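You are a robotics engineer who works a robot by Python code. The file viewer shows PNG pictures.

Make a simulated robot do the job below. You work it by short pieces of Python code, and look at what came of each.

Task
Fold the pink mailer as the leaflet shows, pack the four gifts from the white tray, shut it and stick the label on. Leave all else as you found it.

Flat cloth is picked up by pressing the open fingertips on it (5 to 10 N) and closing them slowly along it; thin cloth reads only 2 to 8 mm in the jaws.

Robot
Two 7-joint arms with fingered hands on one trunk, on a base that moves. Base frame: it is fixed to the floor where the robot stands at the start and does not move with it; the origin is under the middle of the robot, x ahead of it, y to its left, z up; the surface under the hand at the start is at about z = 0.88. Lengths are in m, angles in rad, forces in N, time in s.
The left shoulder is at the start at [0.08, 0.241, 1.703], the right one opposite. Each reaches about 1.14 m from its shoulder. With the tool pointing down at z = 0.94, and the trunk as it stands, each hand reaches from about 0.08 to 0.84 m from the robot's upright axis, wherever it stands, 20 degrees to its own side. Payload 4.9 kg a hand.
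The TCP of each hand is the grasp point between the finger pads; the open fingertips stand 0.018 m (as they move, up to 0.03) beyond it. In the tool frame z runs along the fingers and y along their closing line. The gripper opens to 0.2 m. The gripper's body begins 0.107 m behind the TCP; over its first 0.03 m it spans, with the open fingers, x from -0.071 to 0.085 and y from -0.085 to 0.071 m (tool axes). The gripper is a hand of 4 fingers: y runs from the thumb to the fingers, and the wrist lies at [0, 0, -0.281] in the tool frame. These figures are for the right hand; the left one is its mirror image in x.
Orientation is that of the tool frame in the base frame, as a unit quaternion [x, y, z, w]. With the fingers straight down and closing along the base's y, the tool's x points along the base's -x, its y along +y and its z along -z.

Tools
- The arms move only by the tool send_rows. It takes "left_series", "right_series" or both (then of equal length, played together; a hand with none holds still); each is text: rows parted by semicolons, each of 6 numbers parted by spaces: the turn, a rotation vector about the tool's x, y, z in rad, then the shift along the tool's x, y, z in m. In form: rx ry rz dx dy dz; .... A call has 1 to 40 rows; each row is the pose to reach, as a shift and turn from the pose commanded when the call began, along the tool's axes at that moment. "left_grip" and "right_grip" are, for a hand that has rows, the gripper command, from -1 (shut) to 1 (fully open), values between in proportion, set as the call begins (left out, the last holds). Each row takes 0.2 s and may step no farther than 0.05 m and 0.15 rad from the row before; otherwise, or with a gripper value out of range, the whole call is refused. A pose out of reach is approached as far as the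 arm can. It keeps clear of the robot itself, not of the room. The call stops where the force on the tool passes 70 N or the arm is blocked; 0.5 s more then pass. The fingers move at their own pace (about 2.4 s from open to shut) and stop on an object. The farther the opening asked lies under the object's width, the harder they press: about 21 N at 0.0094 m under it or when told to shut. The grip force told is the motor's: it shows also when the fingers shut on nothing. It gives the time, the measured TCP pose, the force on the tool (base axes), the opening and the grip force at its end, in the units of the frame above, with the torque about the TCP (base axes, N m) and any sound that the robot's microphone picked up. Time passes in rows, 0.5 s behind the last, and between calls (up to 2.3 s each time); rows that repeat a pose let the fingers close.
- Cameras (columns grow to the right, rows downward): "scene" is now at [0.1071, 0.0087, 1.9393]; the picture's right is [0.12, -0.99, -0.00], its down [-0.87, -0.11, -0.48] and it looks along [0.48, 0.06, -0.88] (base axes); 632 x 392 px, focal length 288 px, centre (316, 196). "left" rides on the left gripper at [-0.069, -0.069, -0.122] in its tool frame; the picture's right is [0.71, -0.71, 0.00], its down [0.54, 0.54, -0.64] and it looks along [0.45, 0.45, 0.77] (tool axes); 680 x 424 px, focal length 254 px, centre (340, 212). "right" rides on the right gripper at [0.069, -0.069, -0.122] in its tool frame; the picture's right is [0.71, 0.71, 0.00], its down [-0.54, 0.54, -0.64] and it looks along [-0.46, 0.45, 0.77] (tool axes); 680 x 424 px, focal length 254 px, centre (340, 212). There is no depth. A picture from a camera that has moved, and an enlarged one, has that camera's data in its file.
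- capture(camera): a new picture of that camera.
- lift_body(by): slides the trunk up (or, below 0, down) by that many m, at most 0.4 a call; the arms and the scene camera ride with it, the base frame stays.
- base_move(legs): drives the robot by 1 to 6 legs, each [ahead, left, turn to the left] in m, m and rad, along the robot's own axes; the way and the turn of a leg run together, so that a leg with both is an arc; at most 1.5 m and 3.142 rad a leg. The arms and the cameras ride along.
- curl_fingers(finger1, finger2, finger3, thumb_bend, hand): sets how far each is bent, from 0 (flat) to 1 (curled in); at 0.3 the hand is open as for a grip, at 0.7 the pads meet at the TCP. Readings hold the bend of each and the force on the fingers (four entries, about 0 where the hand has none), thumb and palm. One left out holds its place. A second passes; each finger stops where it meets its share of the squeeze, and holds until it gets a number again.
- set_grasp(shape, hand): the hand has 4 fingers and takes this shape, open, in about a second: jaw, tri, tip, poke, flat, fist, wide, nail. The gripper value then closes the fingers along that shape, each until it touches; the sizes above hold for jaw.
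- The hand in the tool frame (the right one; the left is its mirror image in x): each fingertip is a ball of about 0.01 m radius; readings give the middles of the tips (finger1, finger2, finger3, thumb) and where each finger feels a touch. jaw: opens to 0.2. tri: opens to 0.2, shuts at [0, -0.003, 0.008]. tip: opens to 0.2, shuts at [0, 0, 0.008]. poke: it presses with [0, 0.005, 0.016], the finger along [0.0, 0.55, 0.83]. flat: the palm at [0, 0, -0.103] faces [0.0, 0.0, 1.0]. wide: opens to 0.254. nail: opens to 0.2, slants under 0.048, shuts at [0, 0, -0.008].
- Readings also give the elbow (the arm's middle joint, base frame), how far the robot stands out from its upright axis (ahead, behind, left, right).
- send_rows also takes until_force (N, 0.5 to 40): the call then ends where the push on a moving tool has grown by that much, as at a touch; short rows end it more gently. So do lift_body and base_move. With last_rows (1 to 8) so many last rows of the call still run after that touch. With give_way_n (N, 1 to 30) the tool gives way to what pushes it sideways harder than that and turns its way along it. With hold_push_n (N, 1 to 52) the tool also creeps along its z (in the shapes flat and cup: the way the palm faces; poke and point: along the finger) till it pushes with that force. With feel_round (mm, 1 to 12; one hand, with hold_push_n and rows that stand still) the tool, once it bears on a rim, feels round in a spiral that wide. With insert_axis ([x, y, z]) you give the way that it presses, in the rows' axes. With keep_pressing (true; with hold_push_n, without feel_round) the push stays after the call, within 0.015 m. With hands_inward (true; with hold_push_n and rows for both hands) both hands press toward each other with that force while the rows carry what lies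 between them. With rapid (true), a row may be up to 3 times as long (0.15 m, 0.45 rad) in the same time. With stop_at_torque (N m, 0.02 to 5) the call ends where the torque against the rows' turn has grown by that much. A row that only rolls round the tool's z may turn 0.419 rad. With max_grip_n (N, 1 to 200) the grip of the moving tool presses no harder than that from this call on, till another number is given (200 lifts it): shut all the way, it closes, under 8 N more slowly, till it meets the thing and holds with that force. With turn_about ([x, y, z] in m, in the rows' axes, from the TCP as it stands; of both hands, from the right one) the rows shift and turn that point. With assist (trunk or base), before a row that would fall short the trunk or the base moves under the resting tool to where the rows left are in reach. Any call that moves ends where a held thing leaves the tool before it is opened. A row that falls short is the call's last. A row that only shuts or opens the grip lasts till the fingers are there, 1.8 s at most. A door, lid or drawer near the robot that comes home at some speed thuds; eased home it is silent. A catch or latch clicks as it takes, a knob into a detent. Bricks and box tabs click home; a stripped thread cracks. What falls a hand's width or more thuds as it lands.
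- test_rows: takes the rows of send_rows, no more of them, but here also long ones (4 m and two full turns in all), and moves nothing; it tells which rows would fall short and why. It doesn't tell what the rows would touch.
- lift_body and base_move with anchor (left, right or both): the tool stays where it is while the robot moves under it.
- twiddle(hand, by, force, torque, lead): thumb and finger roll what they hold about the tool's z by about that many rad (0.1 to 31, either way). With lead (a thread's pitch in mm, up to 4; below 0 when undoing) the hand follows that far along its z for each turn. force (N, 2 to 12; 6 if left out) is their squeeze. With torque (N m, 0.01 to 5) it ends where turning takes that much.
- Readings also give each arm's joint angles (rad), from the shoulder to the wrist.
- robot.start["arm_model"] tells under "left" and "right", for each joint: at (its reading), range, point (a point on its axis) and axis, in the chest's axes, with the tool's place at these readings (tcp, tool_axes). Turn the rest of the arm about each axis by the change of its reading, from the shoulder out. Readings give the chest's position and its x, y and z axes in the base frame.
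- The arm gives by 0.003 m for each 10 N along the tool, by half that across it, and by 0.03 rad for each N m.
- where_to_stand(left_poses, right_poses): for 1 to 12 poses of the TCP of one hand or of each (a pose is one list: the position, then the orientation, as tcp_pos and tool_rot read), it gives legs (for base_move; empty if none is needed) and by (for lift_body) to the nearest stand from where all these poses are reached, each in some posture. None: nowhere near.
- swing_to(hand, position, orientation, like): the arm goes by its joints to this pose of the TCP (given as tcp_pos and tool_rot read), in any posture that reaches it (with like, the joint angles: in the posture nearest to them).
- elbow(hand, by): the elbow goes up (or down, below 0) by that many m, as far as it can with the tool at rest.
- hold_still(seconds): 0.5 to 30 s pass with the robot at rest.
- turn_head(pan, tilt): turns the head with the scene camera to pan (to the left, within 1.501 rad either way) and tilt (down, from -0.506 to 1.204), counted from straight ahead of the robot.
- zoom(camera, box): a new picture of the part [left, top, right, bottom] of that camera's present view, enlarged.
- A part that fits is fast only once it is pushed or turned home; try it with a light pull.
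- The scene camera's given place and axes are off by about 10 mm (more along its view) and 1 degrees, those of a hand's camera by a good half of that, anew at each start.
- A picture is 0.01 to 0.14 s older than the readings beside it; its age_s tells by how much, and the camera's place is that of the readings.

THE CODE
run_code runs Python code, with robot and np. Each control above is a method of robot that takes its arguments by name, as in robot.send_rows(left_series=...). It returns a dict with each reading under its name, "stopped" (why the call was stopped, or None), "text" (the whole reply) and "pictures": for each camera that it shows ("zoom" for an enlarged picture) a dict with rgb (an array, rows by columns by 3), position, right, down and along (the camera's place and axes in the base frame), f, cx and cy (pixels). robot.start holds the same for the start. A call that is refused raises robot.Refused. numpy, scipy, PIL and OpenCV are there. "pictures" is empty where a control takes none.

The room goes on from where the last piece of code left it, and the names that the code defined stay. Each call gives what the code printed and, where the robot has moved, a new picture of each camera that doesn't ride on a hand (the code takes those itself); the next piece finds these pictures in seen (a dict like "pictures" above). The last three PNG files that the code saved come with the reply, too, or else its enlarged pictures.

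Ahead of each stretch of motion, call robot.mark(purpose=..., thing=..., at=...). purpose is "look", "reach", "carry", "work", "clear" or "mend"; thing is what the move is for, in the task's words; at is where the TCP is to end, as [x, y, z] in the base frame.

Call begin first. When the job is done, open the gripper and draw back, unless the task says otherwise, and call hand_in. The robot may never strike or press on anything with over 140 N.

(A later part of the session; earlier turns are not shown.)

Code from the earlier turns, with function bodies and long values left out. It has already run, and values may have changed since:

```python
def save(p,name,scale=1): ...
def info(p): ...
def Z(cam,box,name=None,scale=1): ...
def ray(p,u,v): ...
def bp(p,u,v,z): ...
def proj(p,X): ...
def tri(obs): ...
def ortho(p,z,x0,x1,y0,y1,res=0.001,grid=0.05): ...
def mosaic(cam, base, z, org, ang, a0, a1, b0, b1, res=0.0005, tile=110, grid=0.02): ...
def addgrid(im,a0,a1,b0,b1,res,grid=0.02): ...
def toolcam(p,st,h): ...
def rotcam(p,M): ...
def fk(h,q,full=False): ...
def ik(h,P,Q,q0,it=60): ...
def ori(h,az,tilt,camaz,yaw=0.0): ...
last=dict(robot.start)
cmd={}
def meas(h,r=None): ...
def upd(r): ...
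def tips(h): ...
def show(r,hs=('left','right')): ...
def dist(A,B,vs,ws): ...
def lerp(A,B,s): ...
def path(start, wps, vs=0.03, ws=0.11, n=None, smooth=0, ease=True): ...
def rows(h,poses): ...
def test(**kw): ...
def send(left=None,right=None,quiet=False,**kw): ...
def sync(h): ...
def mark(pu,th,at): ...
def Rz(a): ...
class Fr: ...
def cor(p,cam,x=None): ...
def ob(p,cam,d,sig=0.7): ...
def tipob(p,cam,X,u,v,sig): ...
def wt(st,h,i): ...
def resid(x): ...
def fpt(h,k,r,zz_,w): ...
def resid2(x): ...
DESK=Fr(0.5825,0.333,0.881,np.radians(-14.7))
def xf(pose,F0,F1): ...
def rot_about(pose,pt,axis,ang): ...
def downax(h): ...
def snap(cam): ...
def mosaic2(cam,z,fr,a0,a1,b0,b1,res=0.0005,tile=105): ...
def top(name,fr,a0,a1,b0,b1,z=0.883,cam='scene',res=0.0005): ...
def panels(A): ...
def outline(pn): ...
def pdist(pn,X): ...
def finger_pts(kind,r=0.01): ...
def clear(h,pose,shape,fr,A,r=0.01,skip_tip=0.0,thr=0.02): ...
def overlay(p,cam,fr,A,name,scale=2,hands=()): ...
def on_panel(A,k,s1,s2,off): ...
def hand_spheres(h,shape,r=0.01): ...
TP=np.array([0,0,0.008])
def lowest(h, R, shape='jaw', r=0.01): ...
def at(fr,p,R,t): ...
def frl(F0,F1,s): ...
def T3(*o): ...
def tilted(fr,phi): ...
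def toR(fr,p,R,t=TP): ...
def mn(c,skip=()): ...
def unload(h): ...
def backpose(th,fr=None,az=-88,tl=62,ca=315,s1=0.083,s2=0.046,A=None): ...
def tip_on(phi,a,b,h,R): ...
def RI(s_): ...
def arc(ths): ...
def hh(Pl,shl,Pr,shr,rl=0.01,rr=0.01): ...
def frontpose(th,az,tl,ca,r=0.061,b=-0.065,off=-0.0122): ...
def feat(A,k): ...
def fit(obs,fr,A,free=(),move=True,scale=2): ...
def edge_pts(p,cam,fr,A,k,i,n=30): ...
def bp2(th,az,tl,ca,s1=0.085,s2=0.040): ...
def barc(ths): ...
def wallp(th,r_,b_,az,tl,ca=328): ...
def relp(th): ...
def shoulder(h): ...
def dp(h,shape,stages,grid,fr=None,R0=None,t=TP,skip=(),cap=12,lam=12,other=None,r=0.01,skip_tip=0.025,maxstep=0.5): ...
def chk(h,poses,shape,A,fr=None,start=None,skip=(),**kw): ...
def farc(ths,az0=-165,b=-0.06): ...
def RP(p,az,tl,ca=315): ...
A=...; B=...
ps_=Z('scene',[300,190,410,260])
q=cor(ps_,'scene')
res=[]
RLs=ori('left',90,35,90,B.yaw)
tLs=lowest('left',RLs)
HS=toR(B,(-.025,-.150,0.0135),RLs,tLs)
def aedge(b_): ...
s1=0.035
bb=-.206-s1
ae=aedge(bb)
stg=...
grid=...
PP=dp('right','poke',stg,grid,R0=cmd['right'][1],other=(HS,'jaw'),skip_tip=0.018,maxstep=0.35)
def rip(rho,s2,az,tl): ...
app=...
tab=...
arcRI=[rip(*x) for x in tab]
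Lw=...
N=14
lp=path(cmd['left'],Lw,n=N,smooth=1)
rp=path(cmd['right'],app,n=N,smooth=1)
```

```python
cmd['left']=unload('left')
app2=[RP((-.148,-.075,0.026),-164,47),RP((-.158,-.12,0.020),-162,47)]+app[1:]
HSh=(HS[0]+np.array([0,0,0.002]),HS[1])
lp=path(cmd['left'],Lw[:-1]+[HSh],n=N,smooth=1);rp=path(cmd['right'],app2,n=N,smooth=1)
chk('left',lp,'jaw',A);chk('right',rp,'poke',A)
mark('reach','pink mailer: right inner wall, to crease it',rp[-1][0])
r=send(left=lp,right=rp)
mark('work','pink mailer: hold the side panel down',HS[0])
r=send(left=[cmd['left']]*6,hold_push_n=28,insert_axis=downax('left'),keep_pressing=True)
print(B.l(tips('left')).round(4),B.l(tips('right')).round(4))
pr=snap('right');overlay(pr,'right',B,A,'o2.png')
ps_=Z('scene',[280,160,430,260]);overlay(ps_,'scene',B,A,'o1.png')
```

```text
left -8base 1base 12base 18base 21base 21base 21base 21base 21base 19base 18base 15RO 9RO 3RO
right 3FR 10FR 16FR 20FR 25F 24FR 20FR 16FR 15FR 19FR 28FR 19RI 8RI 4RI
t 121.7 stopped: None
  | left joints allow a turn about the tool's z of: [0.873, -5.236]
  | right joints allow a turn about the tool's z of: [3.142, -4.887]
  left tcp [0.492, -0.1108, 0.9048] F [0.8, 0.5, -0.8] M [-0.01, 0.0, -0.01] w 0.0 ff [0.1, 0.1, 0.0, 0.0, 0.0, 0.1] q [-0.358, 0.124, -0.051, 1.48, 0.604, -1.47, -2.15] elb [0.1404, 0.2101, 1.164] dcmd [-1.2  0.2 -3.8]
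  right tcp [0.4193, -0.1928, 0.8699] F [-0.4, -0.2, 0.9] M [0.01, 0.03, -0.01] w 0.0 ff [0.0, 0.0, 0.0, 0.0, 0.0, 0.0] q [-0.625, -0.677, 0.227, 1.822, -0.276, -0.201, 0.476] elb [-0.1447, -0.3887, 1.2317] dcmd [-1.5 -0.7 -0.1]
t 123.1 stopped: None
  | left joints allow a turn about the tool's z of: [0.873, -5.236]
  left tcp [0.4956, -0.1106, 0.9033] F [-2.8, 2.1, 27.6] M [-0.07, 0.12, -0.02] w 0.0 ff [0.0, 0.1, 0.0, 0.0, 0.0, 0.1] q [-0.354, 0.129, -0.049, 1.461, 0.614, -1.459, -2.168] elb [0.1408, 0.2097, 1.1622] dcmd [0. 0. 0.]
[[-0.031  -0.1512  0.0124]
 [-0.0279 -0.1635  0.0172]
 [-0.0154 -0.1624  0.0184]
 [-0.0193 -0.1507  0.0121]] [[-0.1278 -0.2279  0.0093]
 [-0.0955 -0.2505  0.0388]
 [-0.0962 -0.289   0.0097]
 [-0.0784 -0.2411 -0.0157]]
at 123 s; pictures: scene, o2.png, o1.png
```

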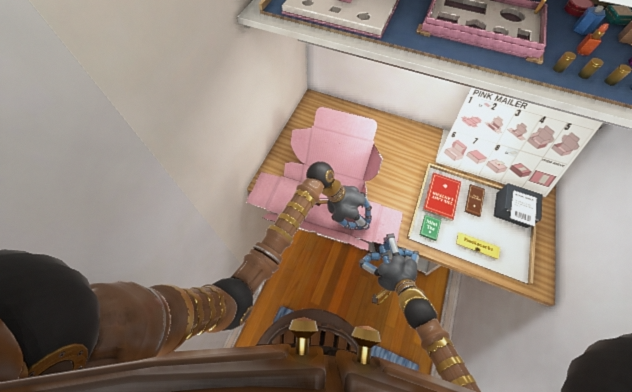

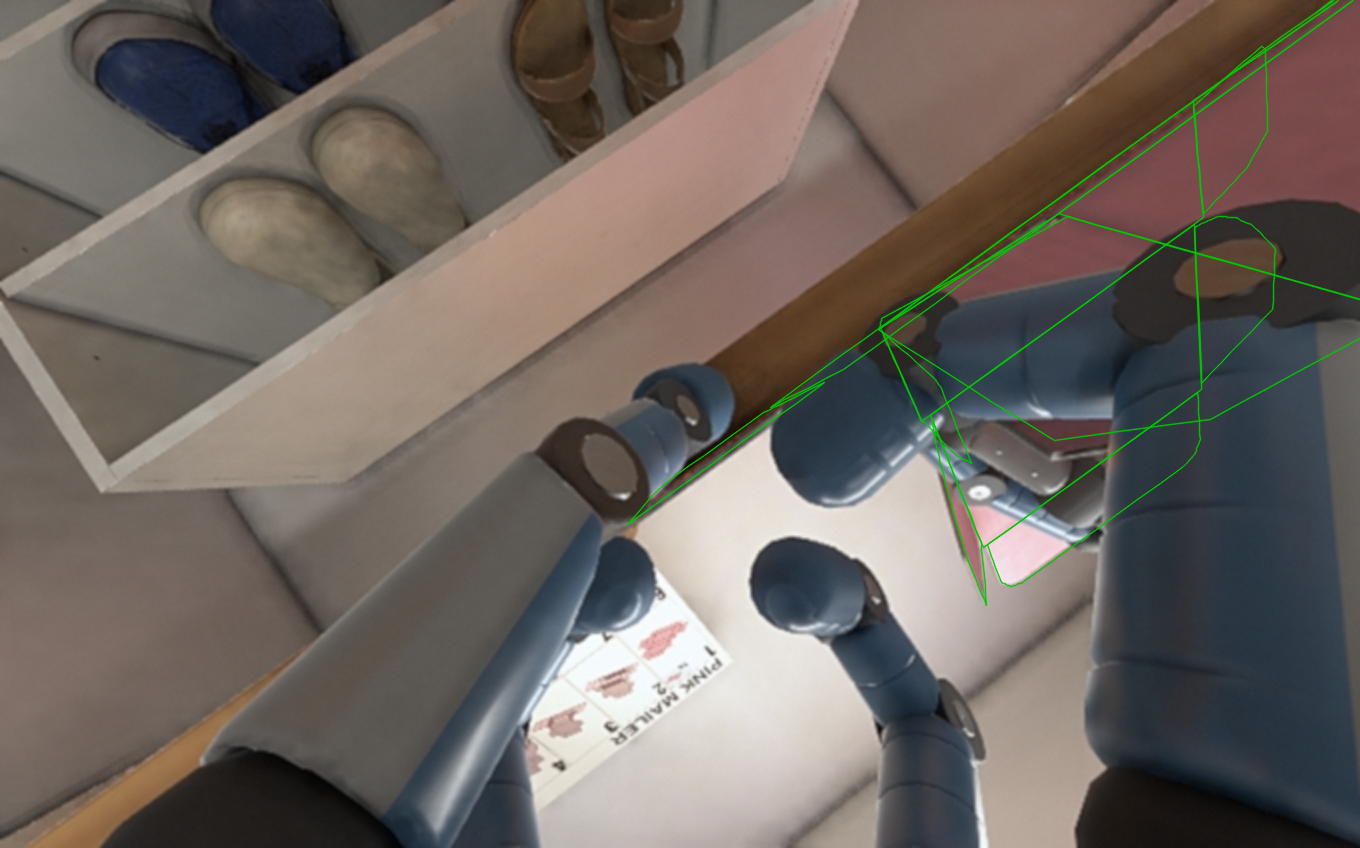

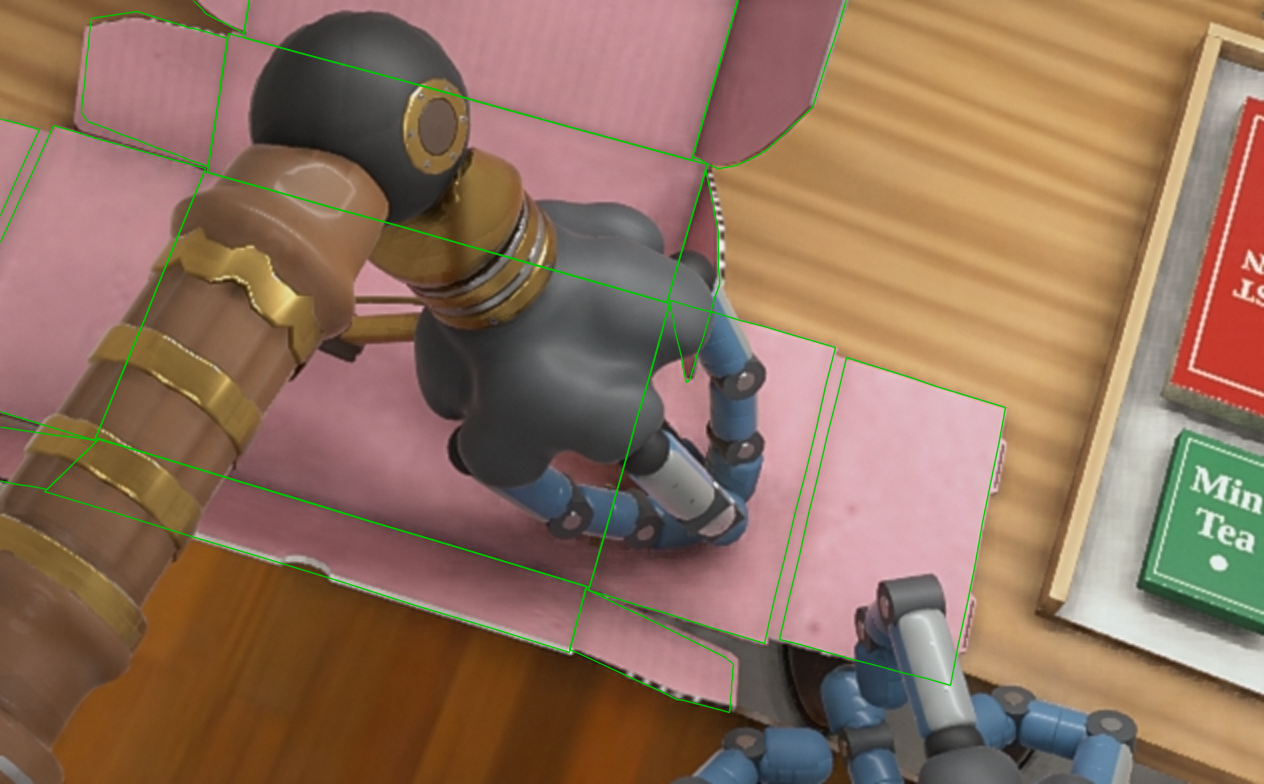

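```python
off=B.R@np.array([0.002,0,0])
arc2=[(p_[0]+off,p_[1]) for p_ in arcRI]
mark('work','pink mailer: crease the right inner wall',arc2[-1][0])
r=send(right=path(cmd['right'],arc2[:4],vs=0.009,n=None))
print(B.l(tips('right')).round(4),r['left_force'],r.get('right_touch'))
ps_=Z('scene',[280,160,430,260]);overlay(ps_,'scene',B,dict(A,RI=50),'o1.png')
```

```text
t 125.2 stopped: None
  | right joints allow a turn about the tool's z of: [3.665, -4.887]
  right tcp [0.4333, -0.1965, 0.9101] F [-27.0, 3.2, -8.8] M [0.1, 0.89, -0.01] w 0.0 ff [0.1, 0.1, 0.0, 0.0, 28.6, 0.1] q [-1.04, -0.791, 0.435, 1.939, -0.084, -0.337, 0.506] elb [-0.0807, -0.4918, 1.2623] dcmd [-12.3   0.4  -2.8]
[[-0.113  -0.2356  0.0513]
 [-0.0759 -0.2525  0.0789]
 [-0.0729 -0.2915  0.0505]
 [-0.0667 -0.2441  0.0069]] [0.0, 2.5, 28.6] [None, None, None, [-0.0047, -0.0178, 0.0249]]
at 125 s; pictures: scene, o1.png
```

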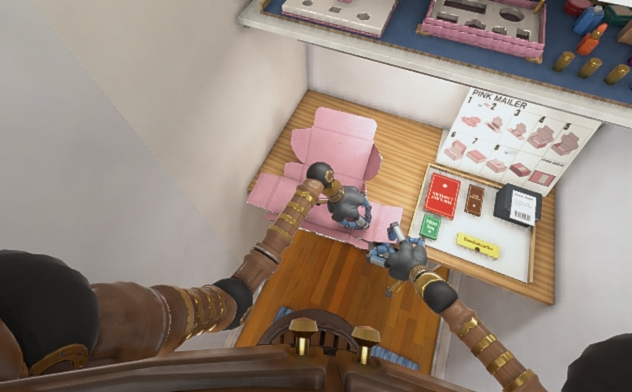

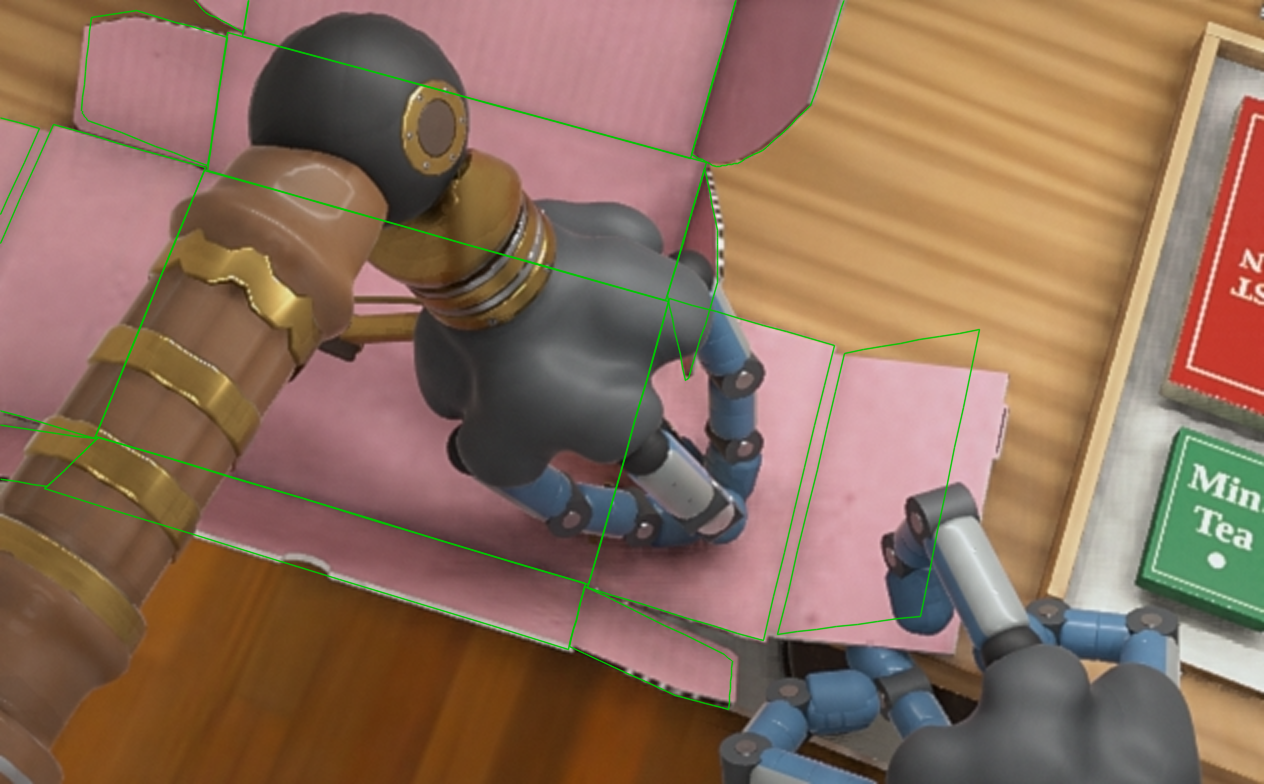

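```python
P,R=meas('right');print(last['right_fingertips'],last['right_bend'])
tp=P+R@np.array(last['right_touch'][3]);print('touch B',B.l(tp).round(4),'desk',DESK.l(tp).round(4),'tip',DESK.l(tips('right')[3]).round(4))
print('F desk',DESK.R.T@np.array(last['right_force']))
pr=snap('right');overlay(pr,'right',B,dict(A,RI=22),'o2.png')
p2=Z('right',[230,120,430,280],'z2.png',2)
```

```text
[[0.0346, -0.0001, -0.0381], [-0.0003, 0.0346, -0.0391], [-0.0342, 0.0002, -0.0379], [0.0003, -0.0148, 0.0147]] [0.75, 0.75, 0.75, 0.75]
touch B [-0.0588 -0.2445 -0.0018] desk [-4.000e-04 -5.477e-01 -3.000e-04] tip [-0.0083 -0.5479  0.0084]
F desk [-26.92825475  -3.75620769  -8.8       ]
at 125 s; pictures: o2.png, z2.png
```

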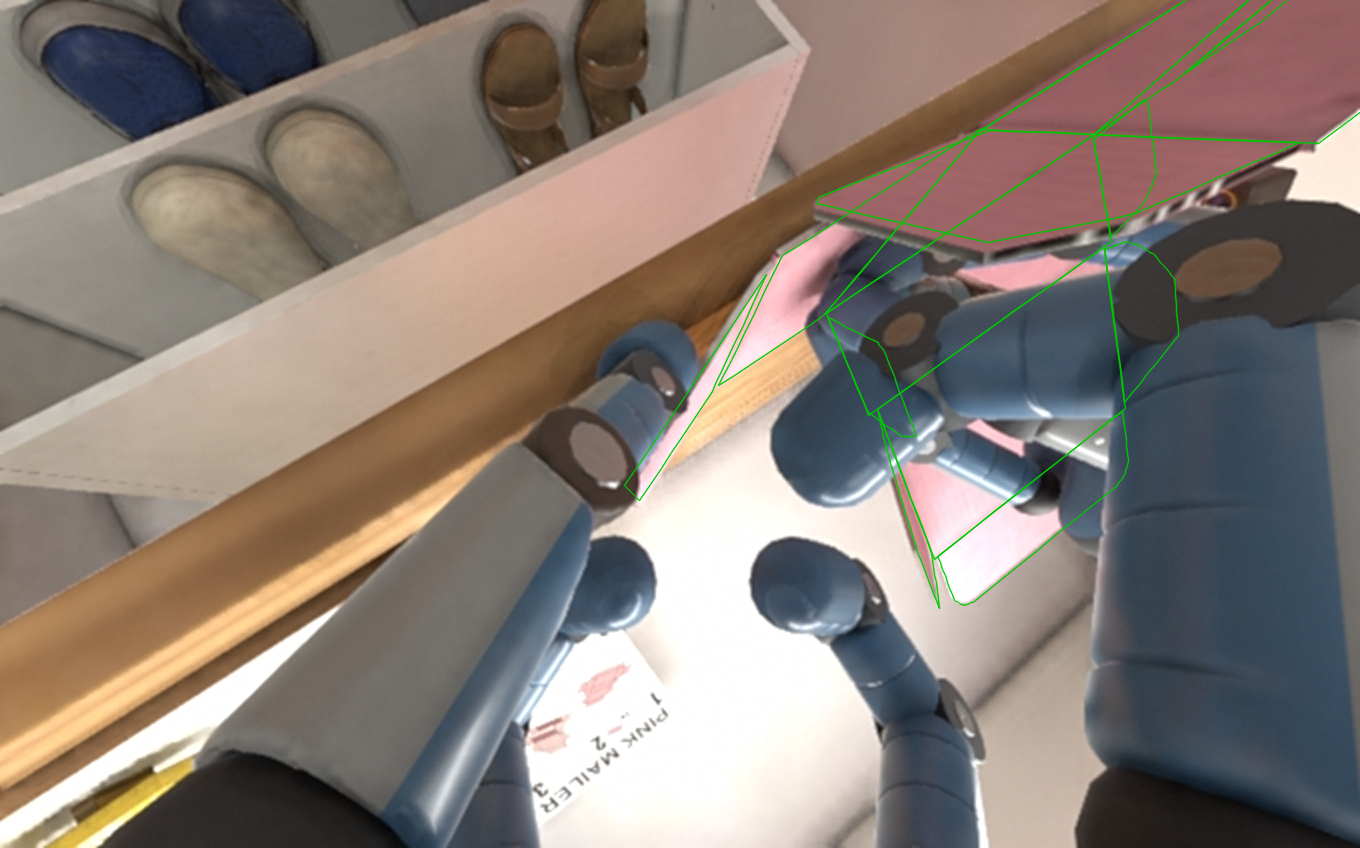

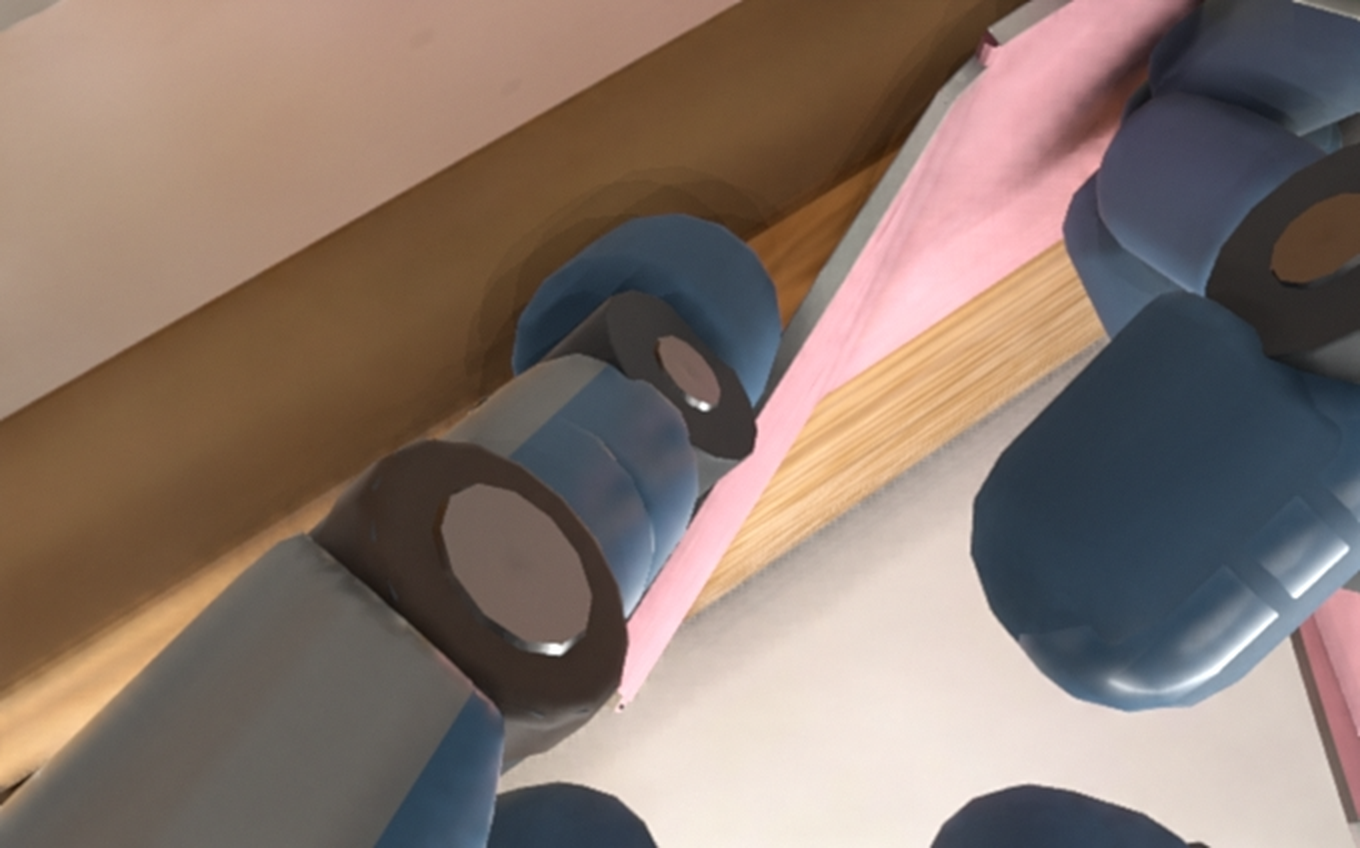

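```python
p_=rip(58,-.0665,-145,54)
print(B.l(p_[0]+p_[1]@TP).round(4),B.l(cmd['right'][0]+cmd['right'][1]@TP).round(4))
mid_=rip(50,-.064,-145,54)
mark('mend','pink mailer: free the thumb from the desk edge',p_[0])
r=send(right=[lerp(cmd['right'],mid_,.5),mid_,lerp(mid_,p_,.5),p_])
print(B.l(tips('right')).round(4),r['left_force'],r.get('right_touch'),last['right_fingertips'][3])
ps_=Z('scene',[280,160,430,260]);overlay(ps_,'scene',B,dict(A,RI=50),'o1.png')
```

```text
[-0.0665 -0.2375  0.032 ] [-0.051  -0.2405  0.0257]
t 126.5 stopped: None
  | right joints allow a turn about the tool's z of: [3.491, -4.887]
  right tcp [0.4315, -0.1921, 0.9207] F [-0.1, -1.0, -0.3] M [0.03, -0.01, -0.04] w 0.0 ff [0.0, 0.0, 0.0, 0.0, 1.7, 0.0] q [-0.983, -0.787, 0.403, 1.962, -0.124, -0.321, 0.496] elb [-0.0947, -0.485, 1.2611] dcmd [ 0.6 -1.   1.5]
[[-0.1163 -0.2315  0.0604]
 [-0.0802 -0.2487  0.0892]
 [-0.0764 -0.2876  0.0607]
 [-0.0653 -0.2384  0.0476]] [-0.9, 3.1, 28.0] [None, None, None, [0.0058, 0.0187, 0.0023]] [-0.0003, 0.0116, 0.0]
at 127 s; pictures: scene, o1.png
```

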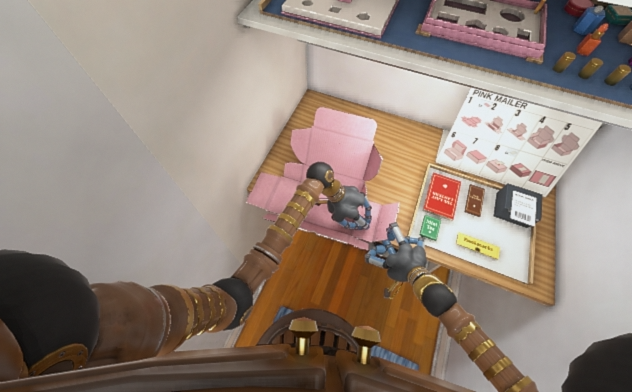

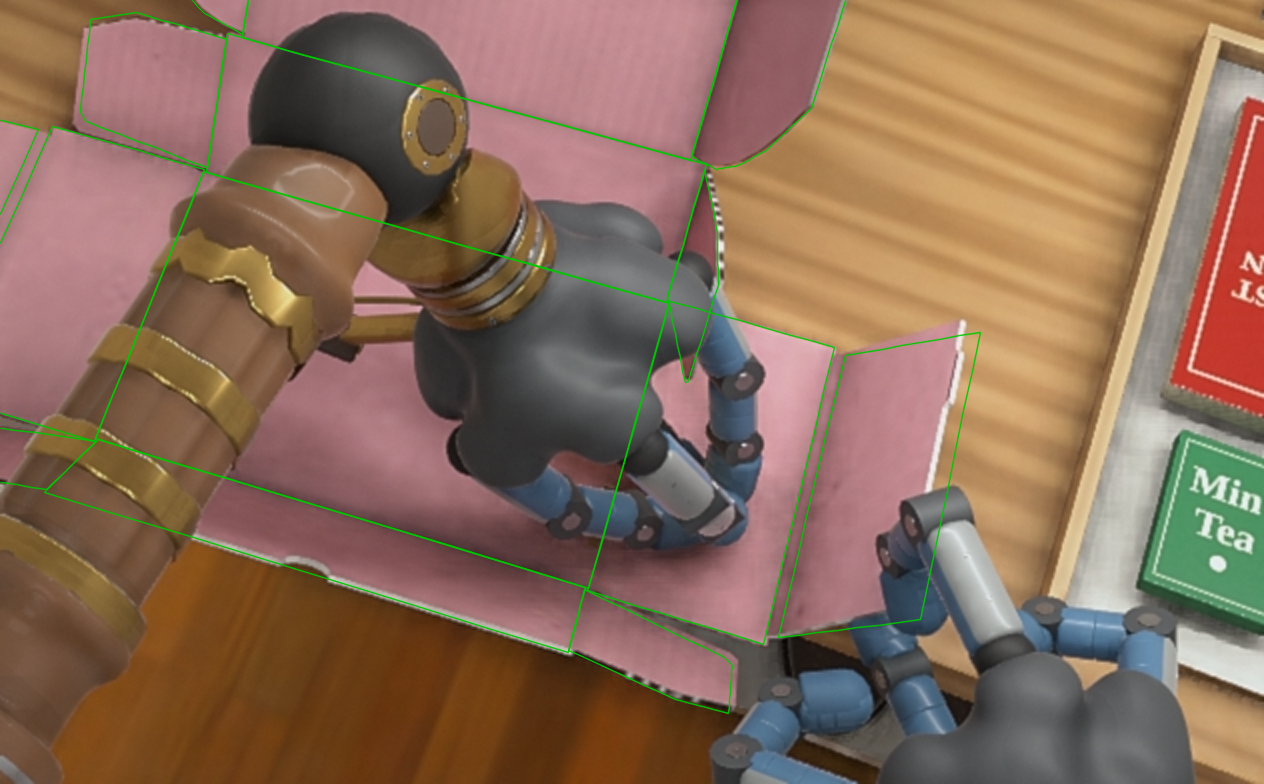

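```python
def rip2(rho,s_,s2,az,tl):return RP(on_panel(dict(A,RI=rho),'RI',s_,s2,-0.0115),az,tl)
tab=[(72,.042,-.056,-143,53),(88,.044,-.052,-141,52),(103,.046,-.052,-139,51),(117,.048,-.052,-137,50)]
arc3=[rip2(*x) for x in tab]
for x,p_ in zip(tab,arc3):print(x[0],clear('right',p_,'poke',B,dict(A,RI=x[0]),thr=.015),hh(meas('left'),'jaw',p_,'poke'),clear('left',meas('left'),'jaw',B,dict(A,RI=x[0]),thr=.03).get('RI'))
mark('work','pink mailer: crease the right inner wall',arc3[-1][0])
pp=path(cmd['right'],arc3,vs=0.011)
r=send(right=pp+[pp[-1]]*8,until_force=14)
print(B.l(tips('right')).round(4),r['left_force'],r.get('right_touch'),last['right_fingertips'][3])
ps_=Z('scene',[280,160,430,260]);overlay(ps_,'scene',B,dict(A,RI=117),'o1.png')
pr=snap('right');overlay(pr,'right',B,dict(A,RI=117),'o2.png')
```

```text
72 {'RI': -1} 51 None
88 {'RI': -1} 39 None
103 {'RI': -1} 27 24
117 {'RI': -1} 15 5
t 131.1 stopped: None
  | right joints allow a turn about the tool's z of: [4.014, -4.538]
  right tcp [0.4553, -0.1498, 0.9411] F [0.0, -1.9, 2.0] M [0.02, 0.0, -0.04] w 0.0 ff [0.0, 0.0, 0.0, 0.0, 2.0, 0.0] q [-1.262, -0.801, 0.529, 2.011, 0.028, -0.463, 0.452] elb [-0.0159, -0.5228, 1.2665] dcmd [ 1.1 -0.6  1.1]
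[[-0.1004 -0.1909  0.0828]
 [-0.061  -0.2017  0.1102]
 [-0.0532 -0.2409  0.0831]
 [-0.0504 -0.1922  0.0534]] [-2.2, 3.0, 27.8] [None, None, None, [0.006, -0.0011, 0.0197]] [-0.0004, 0.0, 0.0082]
at 131 s; pictures: scene, o1.png, o2.png
```

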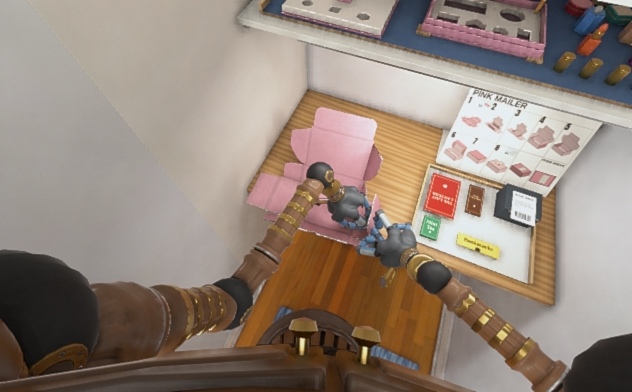

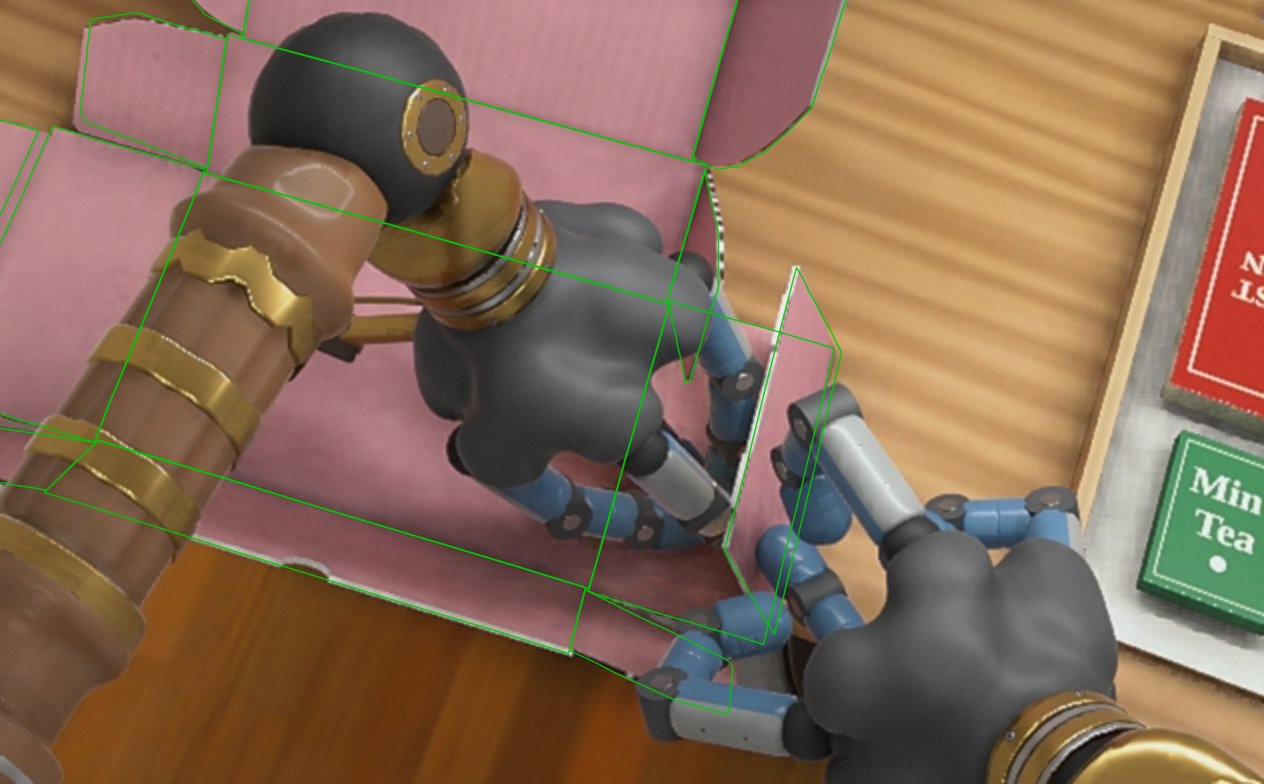

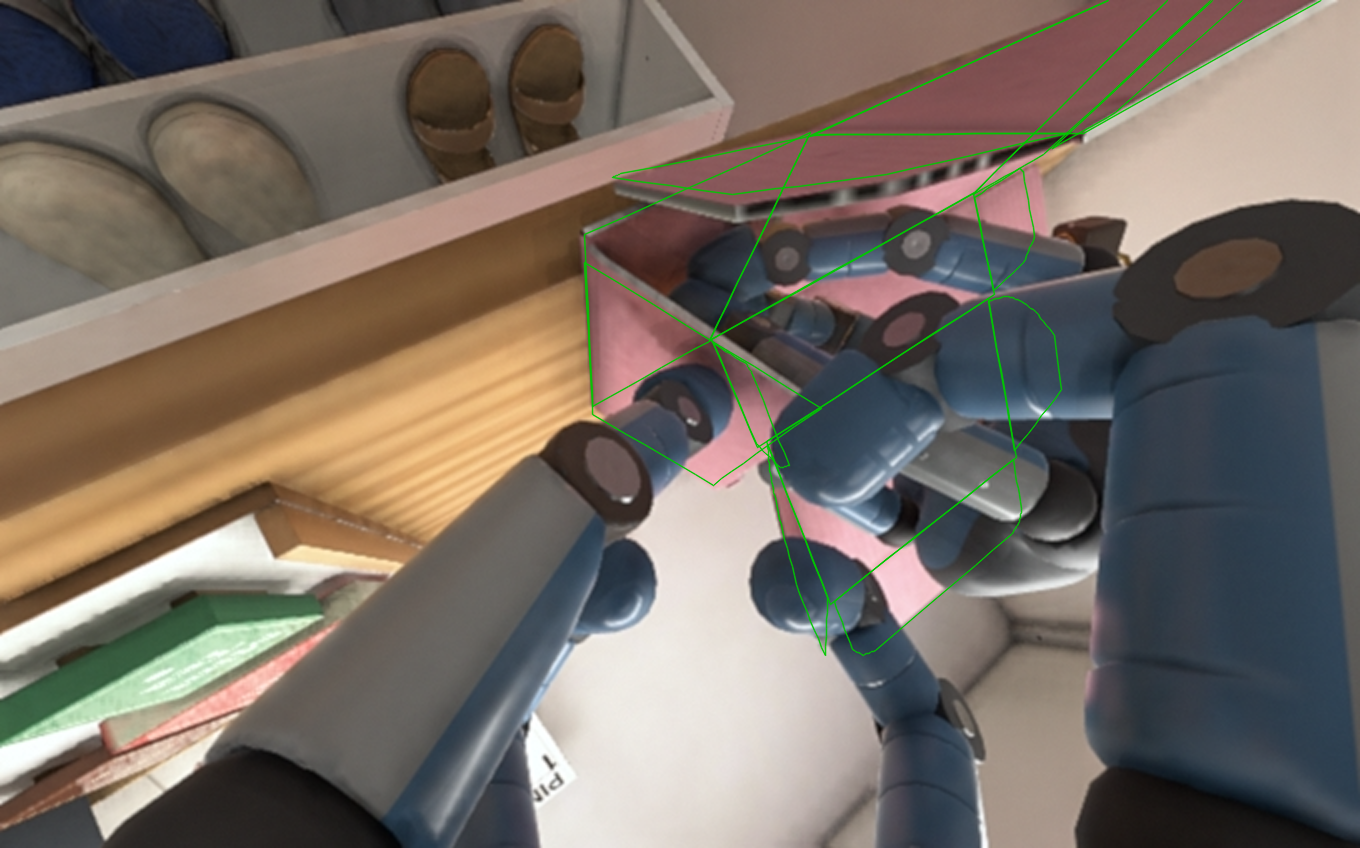

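```python
A2=dict(A,RI=55)
rel=[rip2(95,.046,-.060,-141,51),rip2(72,.045,-.075,-145,50),RP((-.105,-.240,0.045),-150,49),RP((-.150,-.215,0.042),-157,48),RP((-.165,-.15,0.036),-162,47),RP((-.152,-.085,0.030),-165,45),farc([40])[0]]
chk('right',rel,'poke',A2,skip=('RI',));chk('right',rel,'poke',A2)
RH_=ori('left',95,12,95,B.yaw);tH=lowest('left',RH_)
HB_=toR(B,(.031,.036,0.0150),RH_,tH)
Lw=[toR(B,(-.025,-.140,0.030),RLs,tLs),toR(B,(-.018,-.06,0.034),ori('left',92,26,91,B.yaw),tLs),toR(B,(.024,.024,0.030),ori('left',95,15,93,B.yaw),tH),HB_]
chk('left',Lw,'jaw',A2,start=meas('left'))
for th in(90,120,141):print(th,clear('left',HB_,'jaw',B,dict(A2,F=th),thr=.02),clear('right',farc([th])[0],'poke',B,dict(A2,F=th),thr=.02),hh(HB_,'jaw',farc([th])[0],'poke'))
r=test(right=path(cmd['right'],rel))
```

```text
right 22FR 22FR 26FR 22FR 16FR 21F 1FR
right 1RI -9RI -3RI 22FR 16FR 21F 1FR
left 3RO 19BR 18base 3base
90 {'base': 3, 'desk': 4} {'F': -1, 'FR': 13} 53
120 {'base': 3, 'F': 15, 'desk': 4} {'F': -1, 'FR': 19} 30
141 {'base': 3, 'F': 4, 'desk': 4} {'F': -1} 21
every row is in reach
right fingertips at the last pose, as now bent (base frame): [[0.372, 0.029, 0.946], [0.4, -0.004, 0.971], [0.378, -0.04, 0.946], [0.406, -0.003, 0.912]]
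at 131 s; pictures: scene
```

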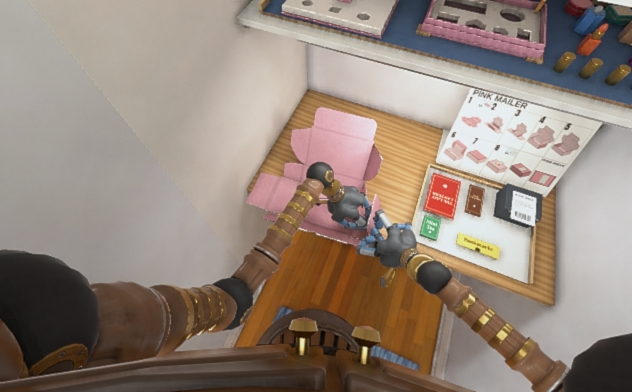

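```python
rel[-1]=farc([40],b=-0.045)[0];rel[-2]=RP((-.152,-.075,0.030),-165,45)
cmd['left']=unload('left')
rp=path(cmd['right'],rel,n=17,smooth=1)
lp=[cmd['left']]*5+path(cmd['left'],Lw,n=12,smooth=1)
print([hh(a_,'jaw',b_,'poke') for a_,b_ in zip(lp,rp)])
chk('right',rp,'poke',A2,skip=('RI',));chk('left',lp,'jaw',A2)
print([np.round(B.l(p_[0]+p_[1]@TP),3).tolist() for p_ in rp[:6]])
mark('reach','pink mailer: front wall',rp[-1][0])
r=send(left=lp,right=rp)
mark('work','pink mailer: hold the base down',HB_[0])
r=send(left=[cmd['left']]*6,hold_push_n=30,insert_axis=downax('left'),keep_pressing=True)
print(B.l(tips('left')).round(4),B.l(tips('right')).round(4))
ps_=Z('scene',[260,140,430,260]);overlay(ps_,'scene',B,A2,'o1.png')
```

```text
[24, 39, 56, 69, 75, 76, 80, 85, 89, 92, 95, 97, 100, 102, 101, 96, 91]
right 21FR 21FR 22FR 26FR 30 25FR 19FR 16FR 15FR 16FR 19FR 23FR 24F 21F 16FR 7F -1F
left -10RO -10RO -10RO -10RO -10RO -7RO 5RO 15RO 19base 20base 21base 21base 20base 19base 16base 10base 3base
[[-0.057, -0.202, 0.051], [-0.065, -0.216, 0.047], [-0.078, -0.228, 0.044], [-0.095, -0.235, 0.044], [-0.113, -0.234, 0.044], [-0.13, -0.226, 0.043]]
t 135.2 stopped: None
  | left joints allow a turn about the tool's z of: [0.873, -6.283]
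  | right joints allow a turn about the tool's z of: [0.698, -4.189]
  left tcp [0.5811, 0.0595, 0.9043] F [-1.5, -0.5, 4.1] M [0.03, 0.04, -0.02] w 0.0 ff [0.0, 0.1, 0.0, 0.1, 0.1, 0.0] q [-0.225, 0.215, -0.023, 1.468, 0.208, -1.653, -2.189] elb [0.1833, 0.2139, 1.1776] dcmd [-0.4  1.7 -2.5]
  right tcp [0.4034, 0.0104, 0.9174] F [0.3, 0.0, -0.6] M [-0.01, -0.02, 0.0] w 0.0 ff [0.0, 0.0, 0.0, 0.1, 0.0, 0.0] q [-0.288, -0.454, -0.408, 1.939, -0.679, -0.92, 0.775] elb [-0.1069, -0.2649, 1.1843] dcmd [-0.3 -1.5  0.1]
t 136.5 stopped: None
  | left joints allow a turn about the tool's z of: [0.873, -6.283]
  left tcp [0.5798, 0.0599, 0.9039] F [-5.2, 1.0, 29.9] M [0.14, 0.14, 0.02] w 0.0 ff [59.4, 0.0, 0.1, 0.0, 0.1, 0.1] q [-0.223, 0.222, -0.024, 1.454, 0.204, -1.648, -2.189] elb [0.1828, 0.2164, 1.1772] dcmd [0. 0. 0.]
[[0.0204 0.0337 0.0129]
 [0.025  0.0217 0.013 ]
 [0.0378 0.0232 0.0137]
 [0.034  0.0367 0.0137]] [[-0.1712 -0.0221  0.0632]
 [-0.1385 -0.0493  0.0879]
 [-0.153  -0.0884  0.0635]
 [-0.1313 -0.0477  0.0297]]
at 137 s; pictures: scene, o1.png
```

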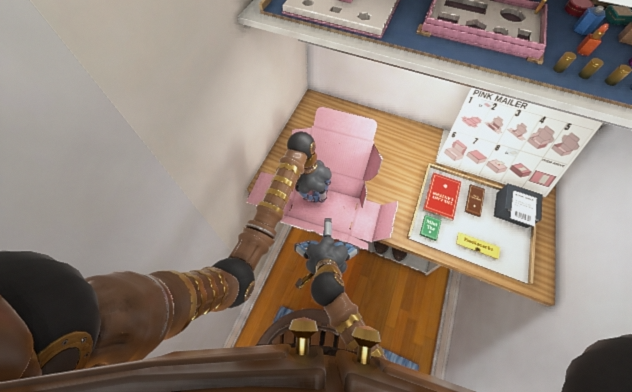

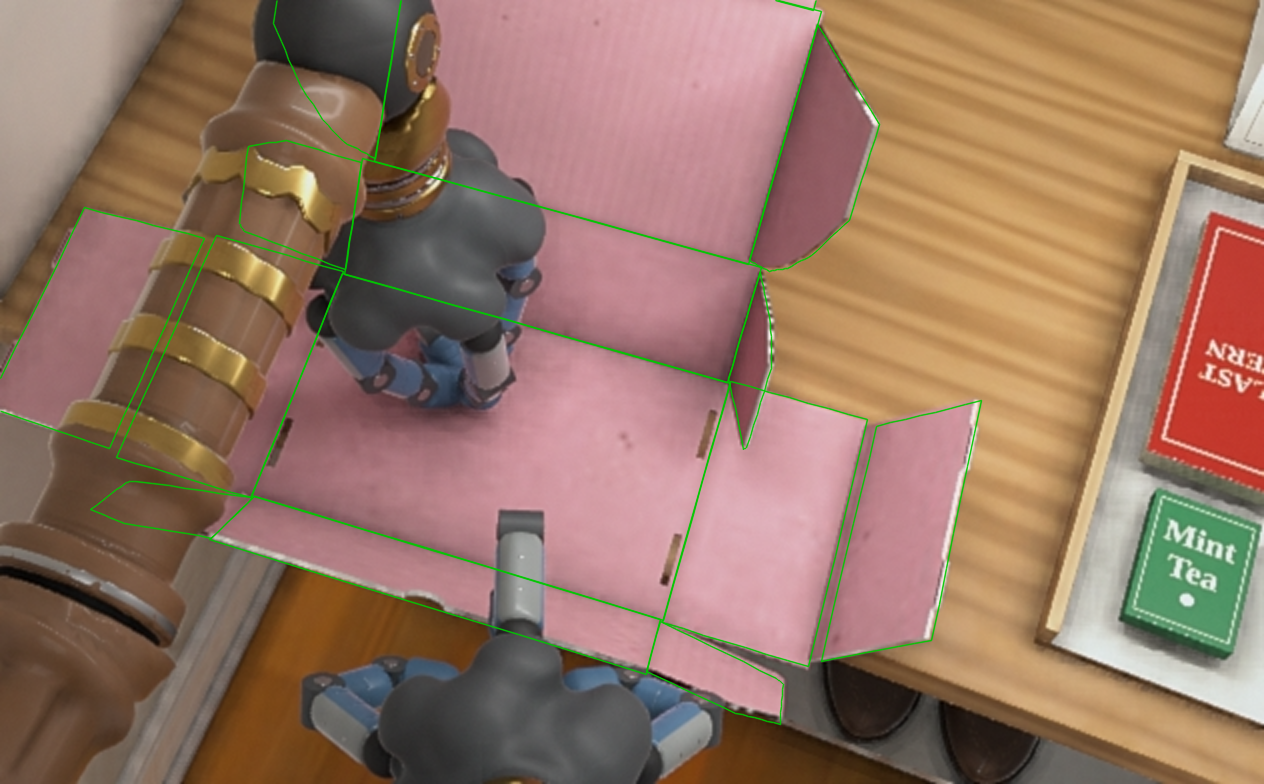

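```python
A['RI']=55
fa=[farc([th],b=b_)[0] for th,b_ in((55,-.05),(75,-.056),(95,-.062),(115,-.066),(130,-.067),(140,-.067))]
for th,p_ in zip((55,75,95,115,130,140),fa):print(th,clear('left',meas('left'),'jaw',B,dict(A,F=th),thr=.02).get('F'),clear('right',p_,'poke',B,dict(A,F=th),thr=.02),hh(meas('left'),'jaw',p_,'poke'))
pp=path(cmd['right'],fa,vs=0.014,ws=.08,smooth=1)
mark('work','pink mailer: fold the front wall',fa[-1][0])
r=send(right=pp+[pp[-1]]*20)
print(B.l(tips('right')).round(4),r['left_force'],r.get('right_touch'),last['right_fingertips'][3])
ps_=Z('scene',[260,140,430,260]);overlay(ps_,'scene',B,dict(A,F=140),'o1.png')
```

```text
55 None {'F': -1, 'FR': 4} 79
75 None {'F': -1, 'FR': 9} 64
95 None {'F': -1, 'FR': 14} 50
115 19 {'F': -1, 'FR': 17} 39
130 3 {'F': -1} 31
140 1 {'F': -1} 27
t 142.7 stopped: None
  | right joints allow a turn about the tool's z of: [2.793, -3.316]
  right tcp [0.49, -0.0264, 0.9386] F [-0.8, 1.1, 2.7] M [-0.01, 0.0, 0.01] w 0.0 ff [0.0, 0.0, 0.0, 0.0, 2.9, 0.1] q [-0.237, -0.192, -0.229, 1.948, -0.141, -1.337, 0.23] elb [0.0042, -0.2368, 1.1584] dcmd [-2.4  0.2  2.2]
[[-0.0719 -0.0433  0.0907]
 [-0.0296 -0.063   0.1062]
 [-0.0443 -0.1063  0.0905]
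 [-0.04   -0.0675  0.0487]] [-6.9, 1.8, 29.6] [None, None, None, [-0.0066, -0.0013, 0.0193]] [-0.0004, 0.0, 0.0082]
at 143 s; pictures: scene, o1.png
```

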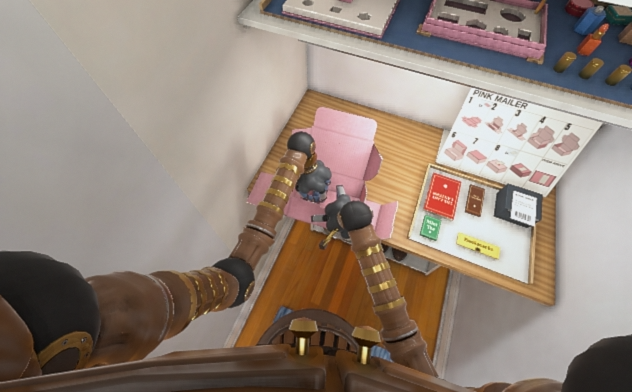

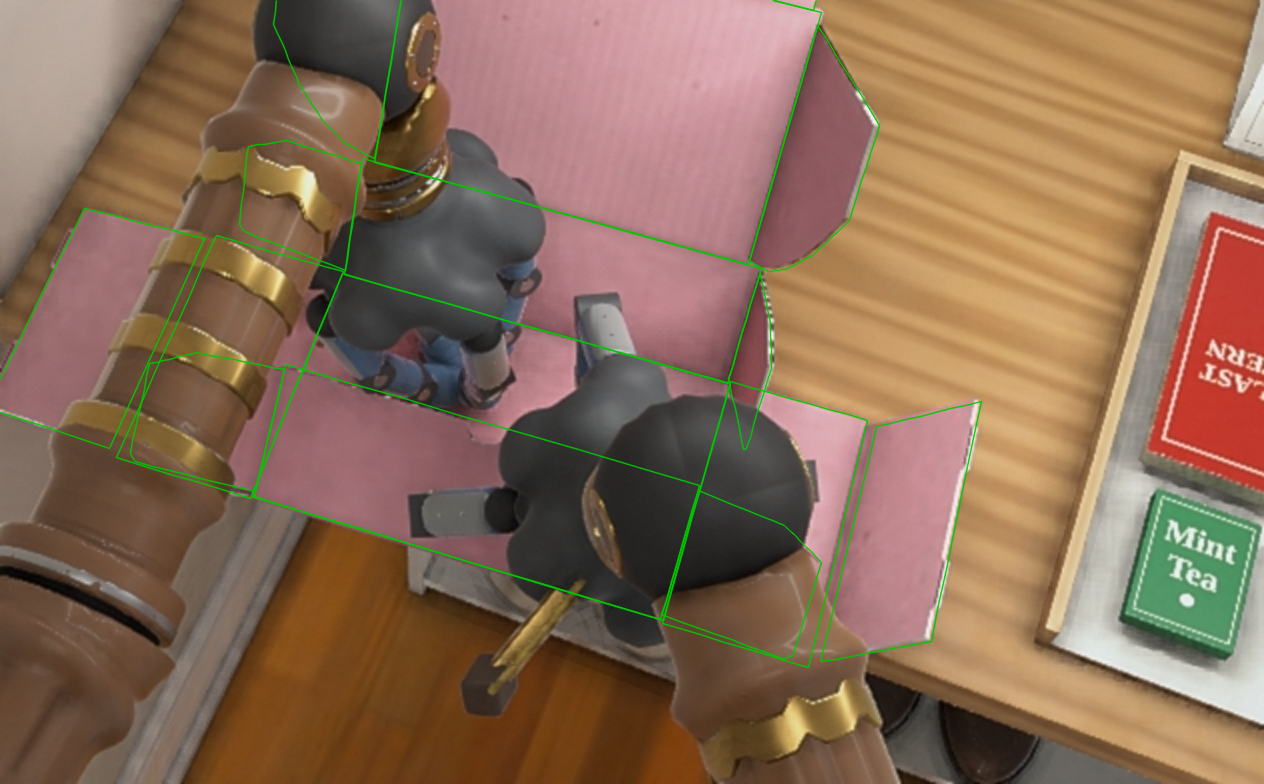

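```python
A3=dict(A,F=80)
Lp=meas('left')
stg=[(on_panel({'F':th},'F',0.060,b_,-0.0115),dict(A,F=th)) for th,b_ in((120,-.07),(98,-.08),(76,-.10))]
stg+=[(np.array([-.112,-.135,.052]),A3),(np.array([-.118,-.165,.050]),A3)]
for e_ in(-8,12,35,58,80,100,118,134):
    AA=dict(A3,FR=e_,F=np.interp(e_,[-8,35,90,134],[80,88,80,72]))
    stg.append((on_panel(AA,'FR',0.052,0.050,-0.0115),AA))
grid=[(az,tl,ca) for az in range(-195,-59,15) for tl in(5,15,25,35,45,55) for ca in(255,270,285,300,315,330,345,360,375)]
PP=dp('right','poke',stg,grid,R0=cmd['right'][1],other=(Lp,'jaw'),skip_tip=0.02,maxstep=0.42,lam=8)
for s_,p_ in zip(stg,PP):print(np.round(s_[0],3),clear('right',p_,'poke',B,s_[1],thr=.015),hh(Lp,'jaw',p_,'poke'))
```

```text
[((-150, 25, 315), 25), ((-150, 25, 315), 13), ((-150, 25, 315), 12), ((-150, 25, 315), 30), ((-150, 25, 315), 30), ((-150, 25, 315), 12), ((-150, 25, 315), 14), ((-135, 25, 315), 30), ((-120, 25, 300), 13), ((-105, 25, 285), 30), ((-90, 25, 270), 14), ((-75, 25, 255), 12), ((-75, 25, 255), 10)]
[-0.056 -0.07   0.057] {'F': -1} 30
[-0.08 -0.08  0.06] {'F': -1, 'FR': 13} 46
[-0.102 -0.1    0.055] {'F': -1, 'FR': 8} 74
[-0.112 -0.135  0.052] {'FR': 10} 110
[-0.118 -0.165  0.05 ] {'FR': 11} 139
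[-0.104 -0.167  0.045] {'FR': -1} 136
[-0.082 -0.171  0.049] {'FR': -1, 'RI': 14} 134
[-0.058 -0.167  0.05 ] {'FR': -1} 115
[-0.043 -0.155  0.053] {'F': 13, 'FR': -1} 103
[-0.035 -0.138  0.056] {'FR': -1} 86
[-0.035 -0.12   0.059] {'FR': -1} 68
[-0.04  -0.103  0.061] {'FR': -1} 50
[-0.049 -0.09   0.061] {'FR': -1} 37
at 143 s; pictures: none, as the robot has not moved
```

```python
deep=farc([144],b=-.067)[0]
pp=[lerp(cmd['right'],deep,.5),deep]+[deep]*8+path(deep,PP[:5],vs=0.022,smooth=1)
print(len(pp))
mark('reach','pink mailer: front right ear',PP[4][0])
r=send(right=pp)
print(B.l(tips('right')).round(4),r['left_force'],r.get('right_touch'),last['right_fingertips'][3])
ps_=Z('scene',[260,140,430,260]);overlay(ps_,'scene',B,A3,'o1.png')
pr=snap('right');overlay(pr,'right',B,A3,'o2.png')
pl=snap('left');overlay(pl,'left',B,A3,'o3.png')
```

```text
18
t 147.3 stopped: None
  | right joints allow a turn about the tool's z of: [1.222, -4.014]
  right tcp [0.3959, -0.1099, 0.9406] F [-0.1, -0.7, 0.3] M [0.01, 0.0, -0.02] w 0.0 ff [0.0, 0.0, 0.0, 0.0, 0.0, 0.0] q [-0.251, -0.475, -0.058, 2.166, -0.007, -1.257, -0.042] elb [-0.1122, -0.2762, 1.1863] dcmd [-0.1 -0.9  0.8]
[[-0.1522 -0.1458  0.0926]
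 [-0.1078 -0.1605  0.1082]
 [-0.1174 -0.2052  0.0925]
 [-0.1177 -0.1662  0.0507]] [-5.9, 2.0, 29.8] None [-0.0004, 0.0, 0.0082]
at 147 s; pictures: scene, o1.png, o2.png, o3.png
```

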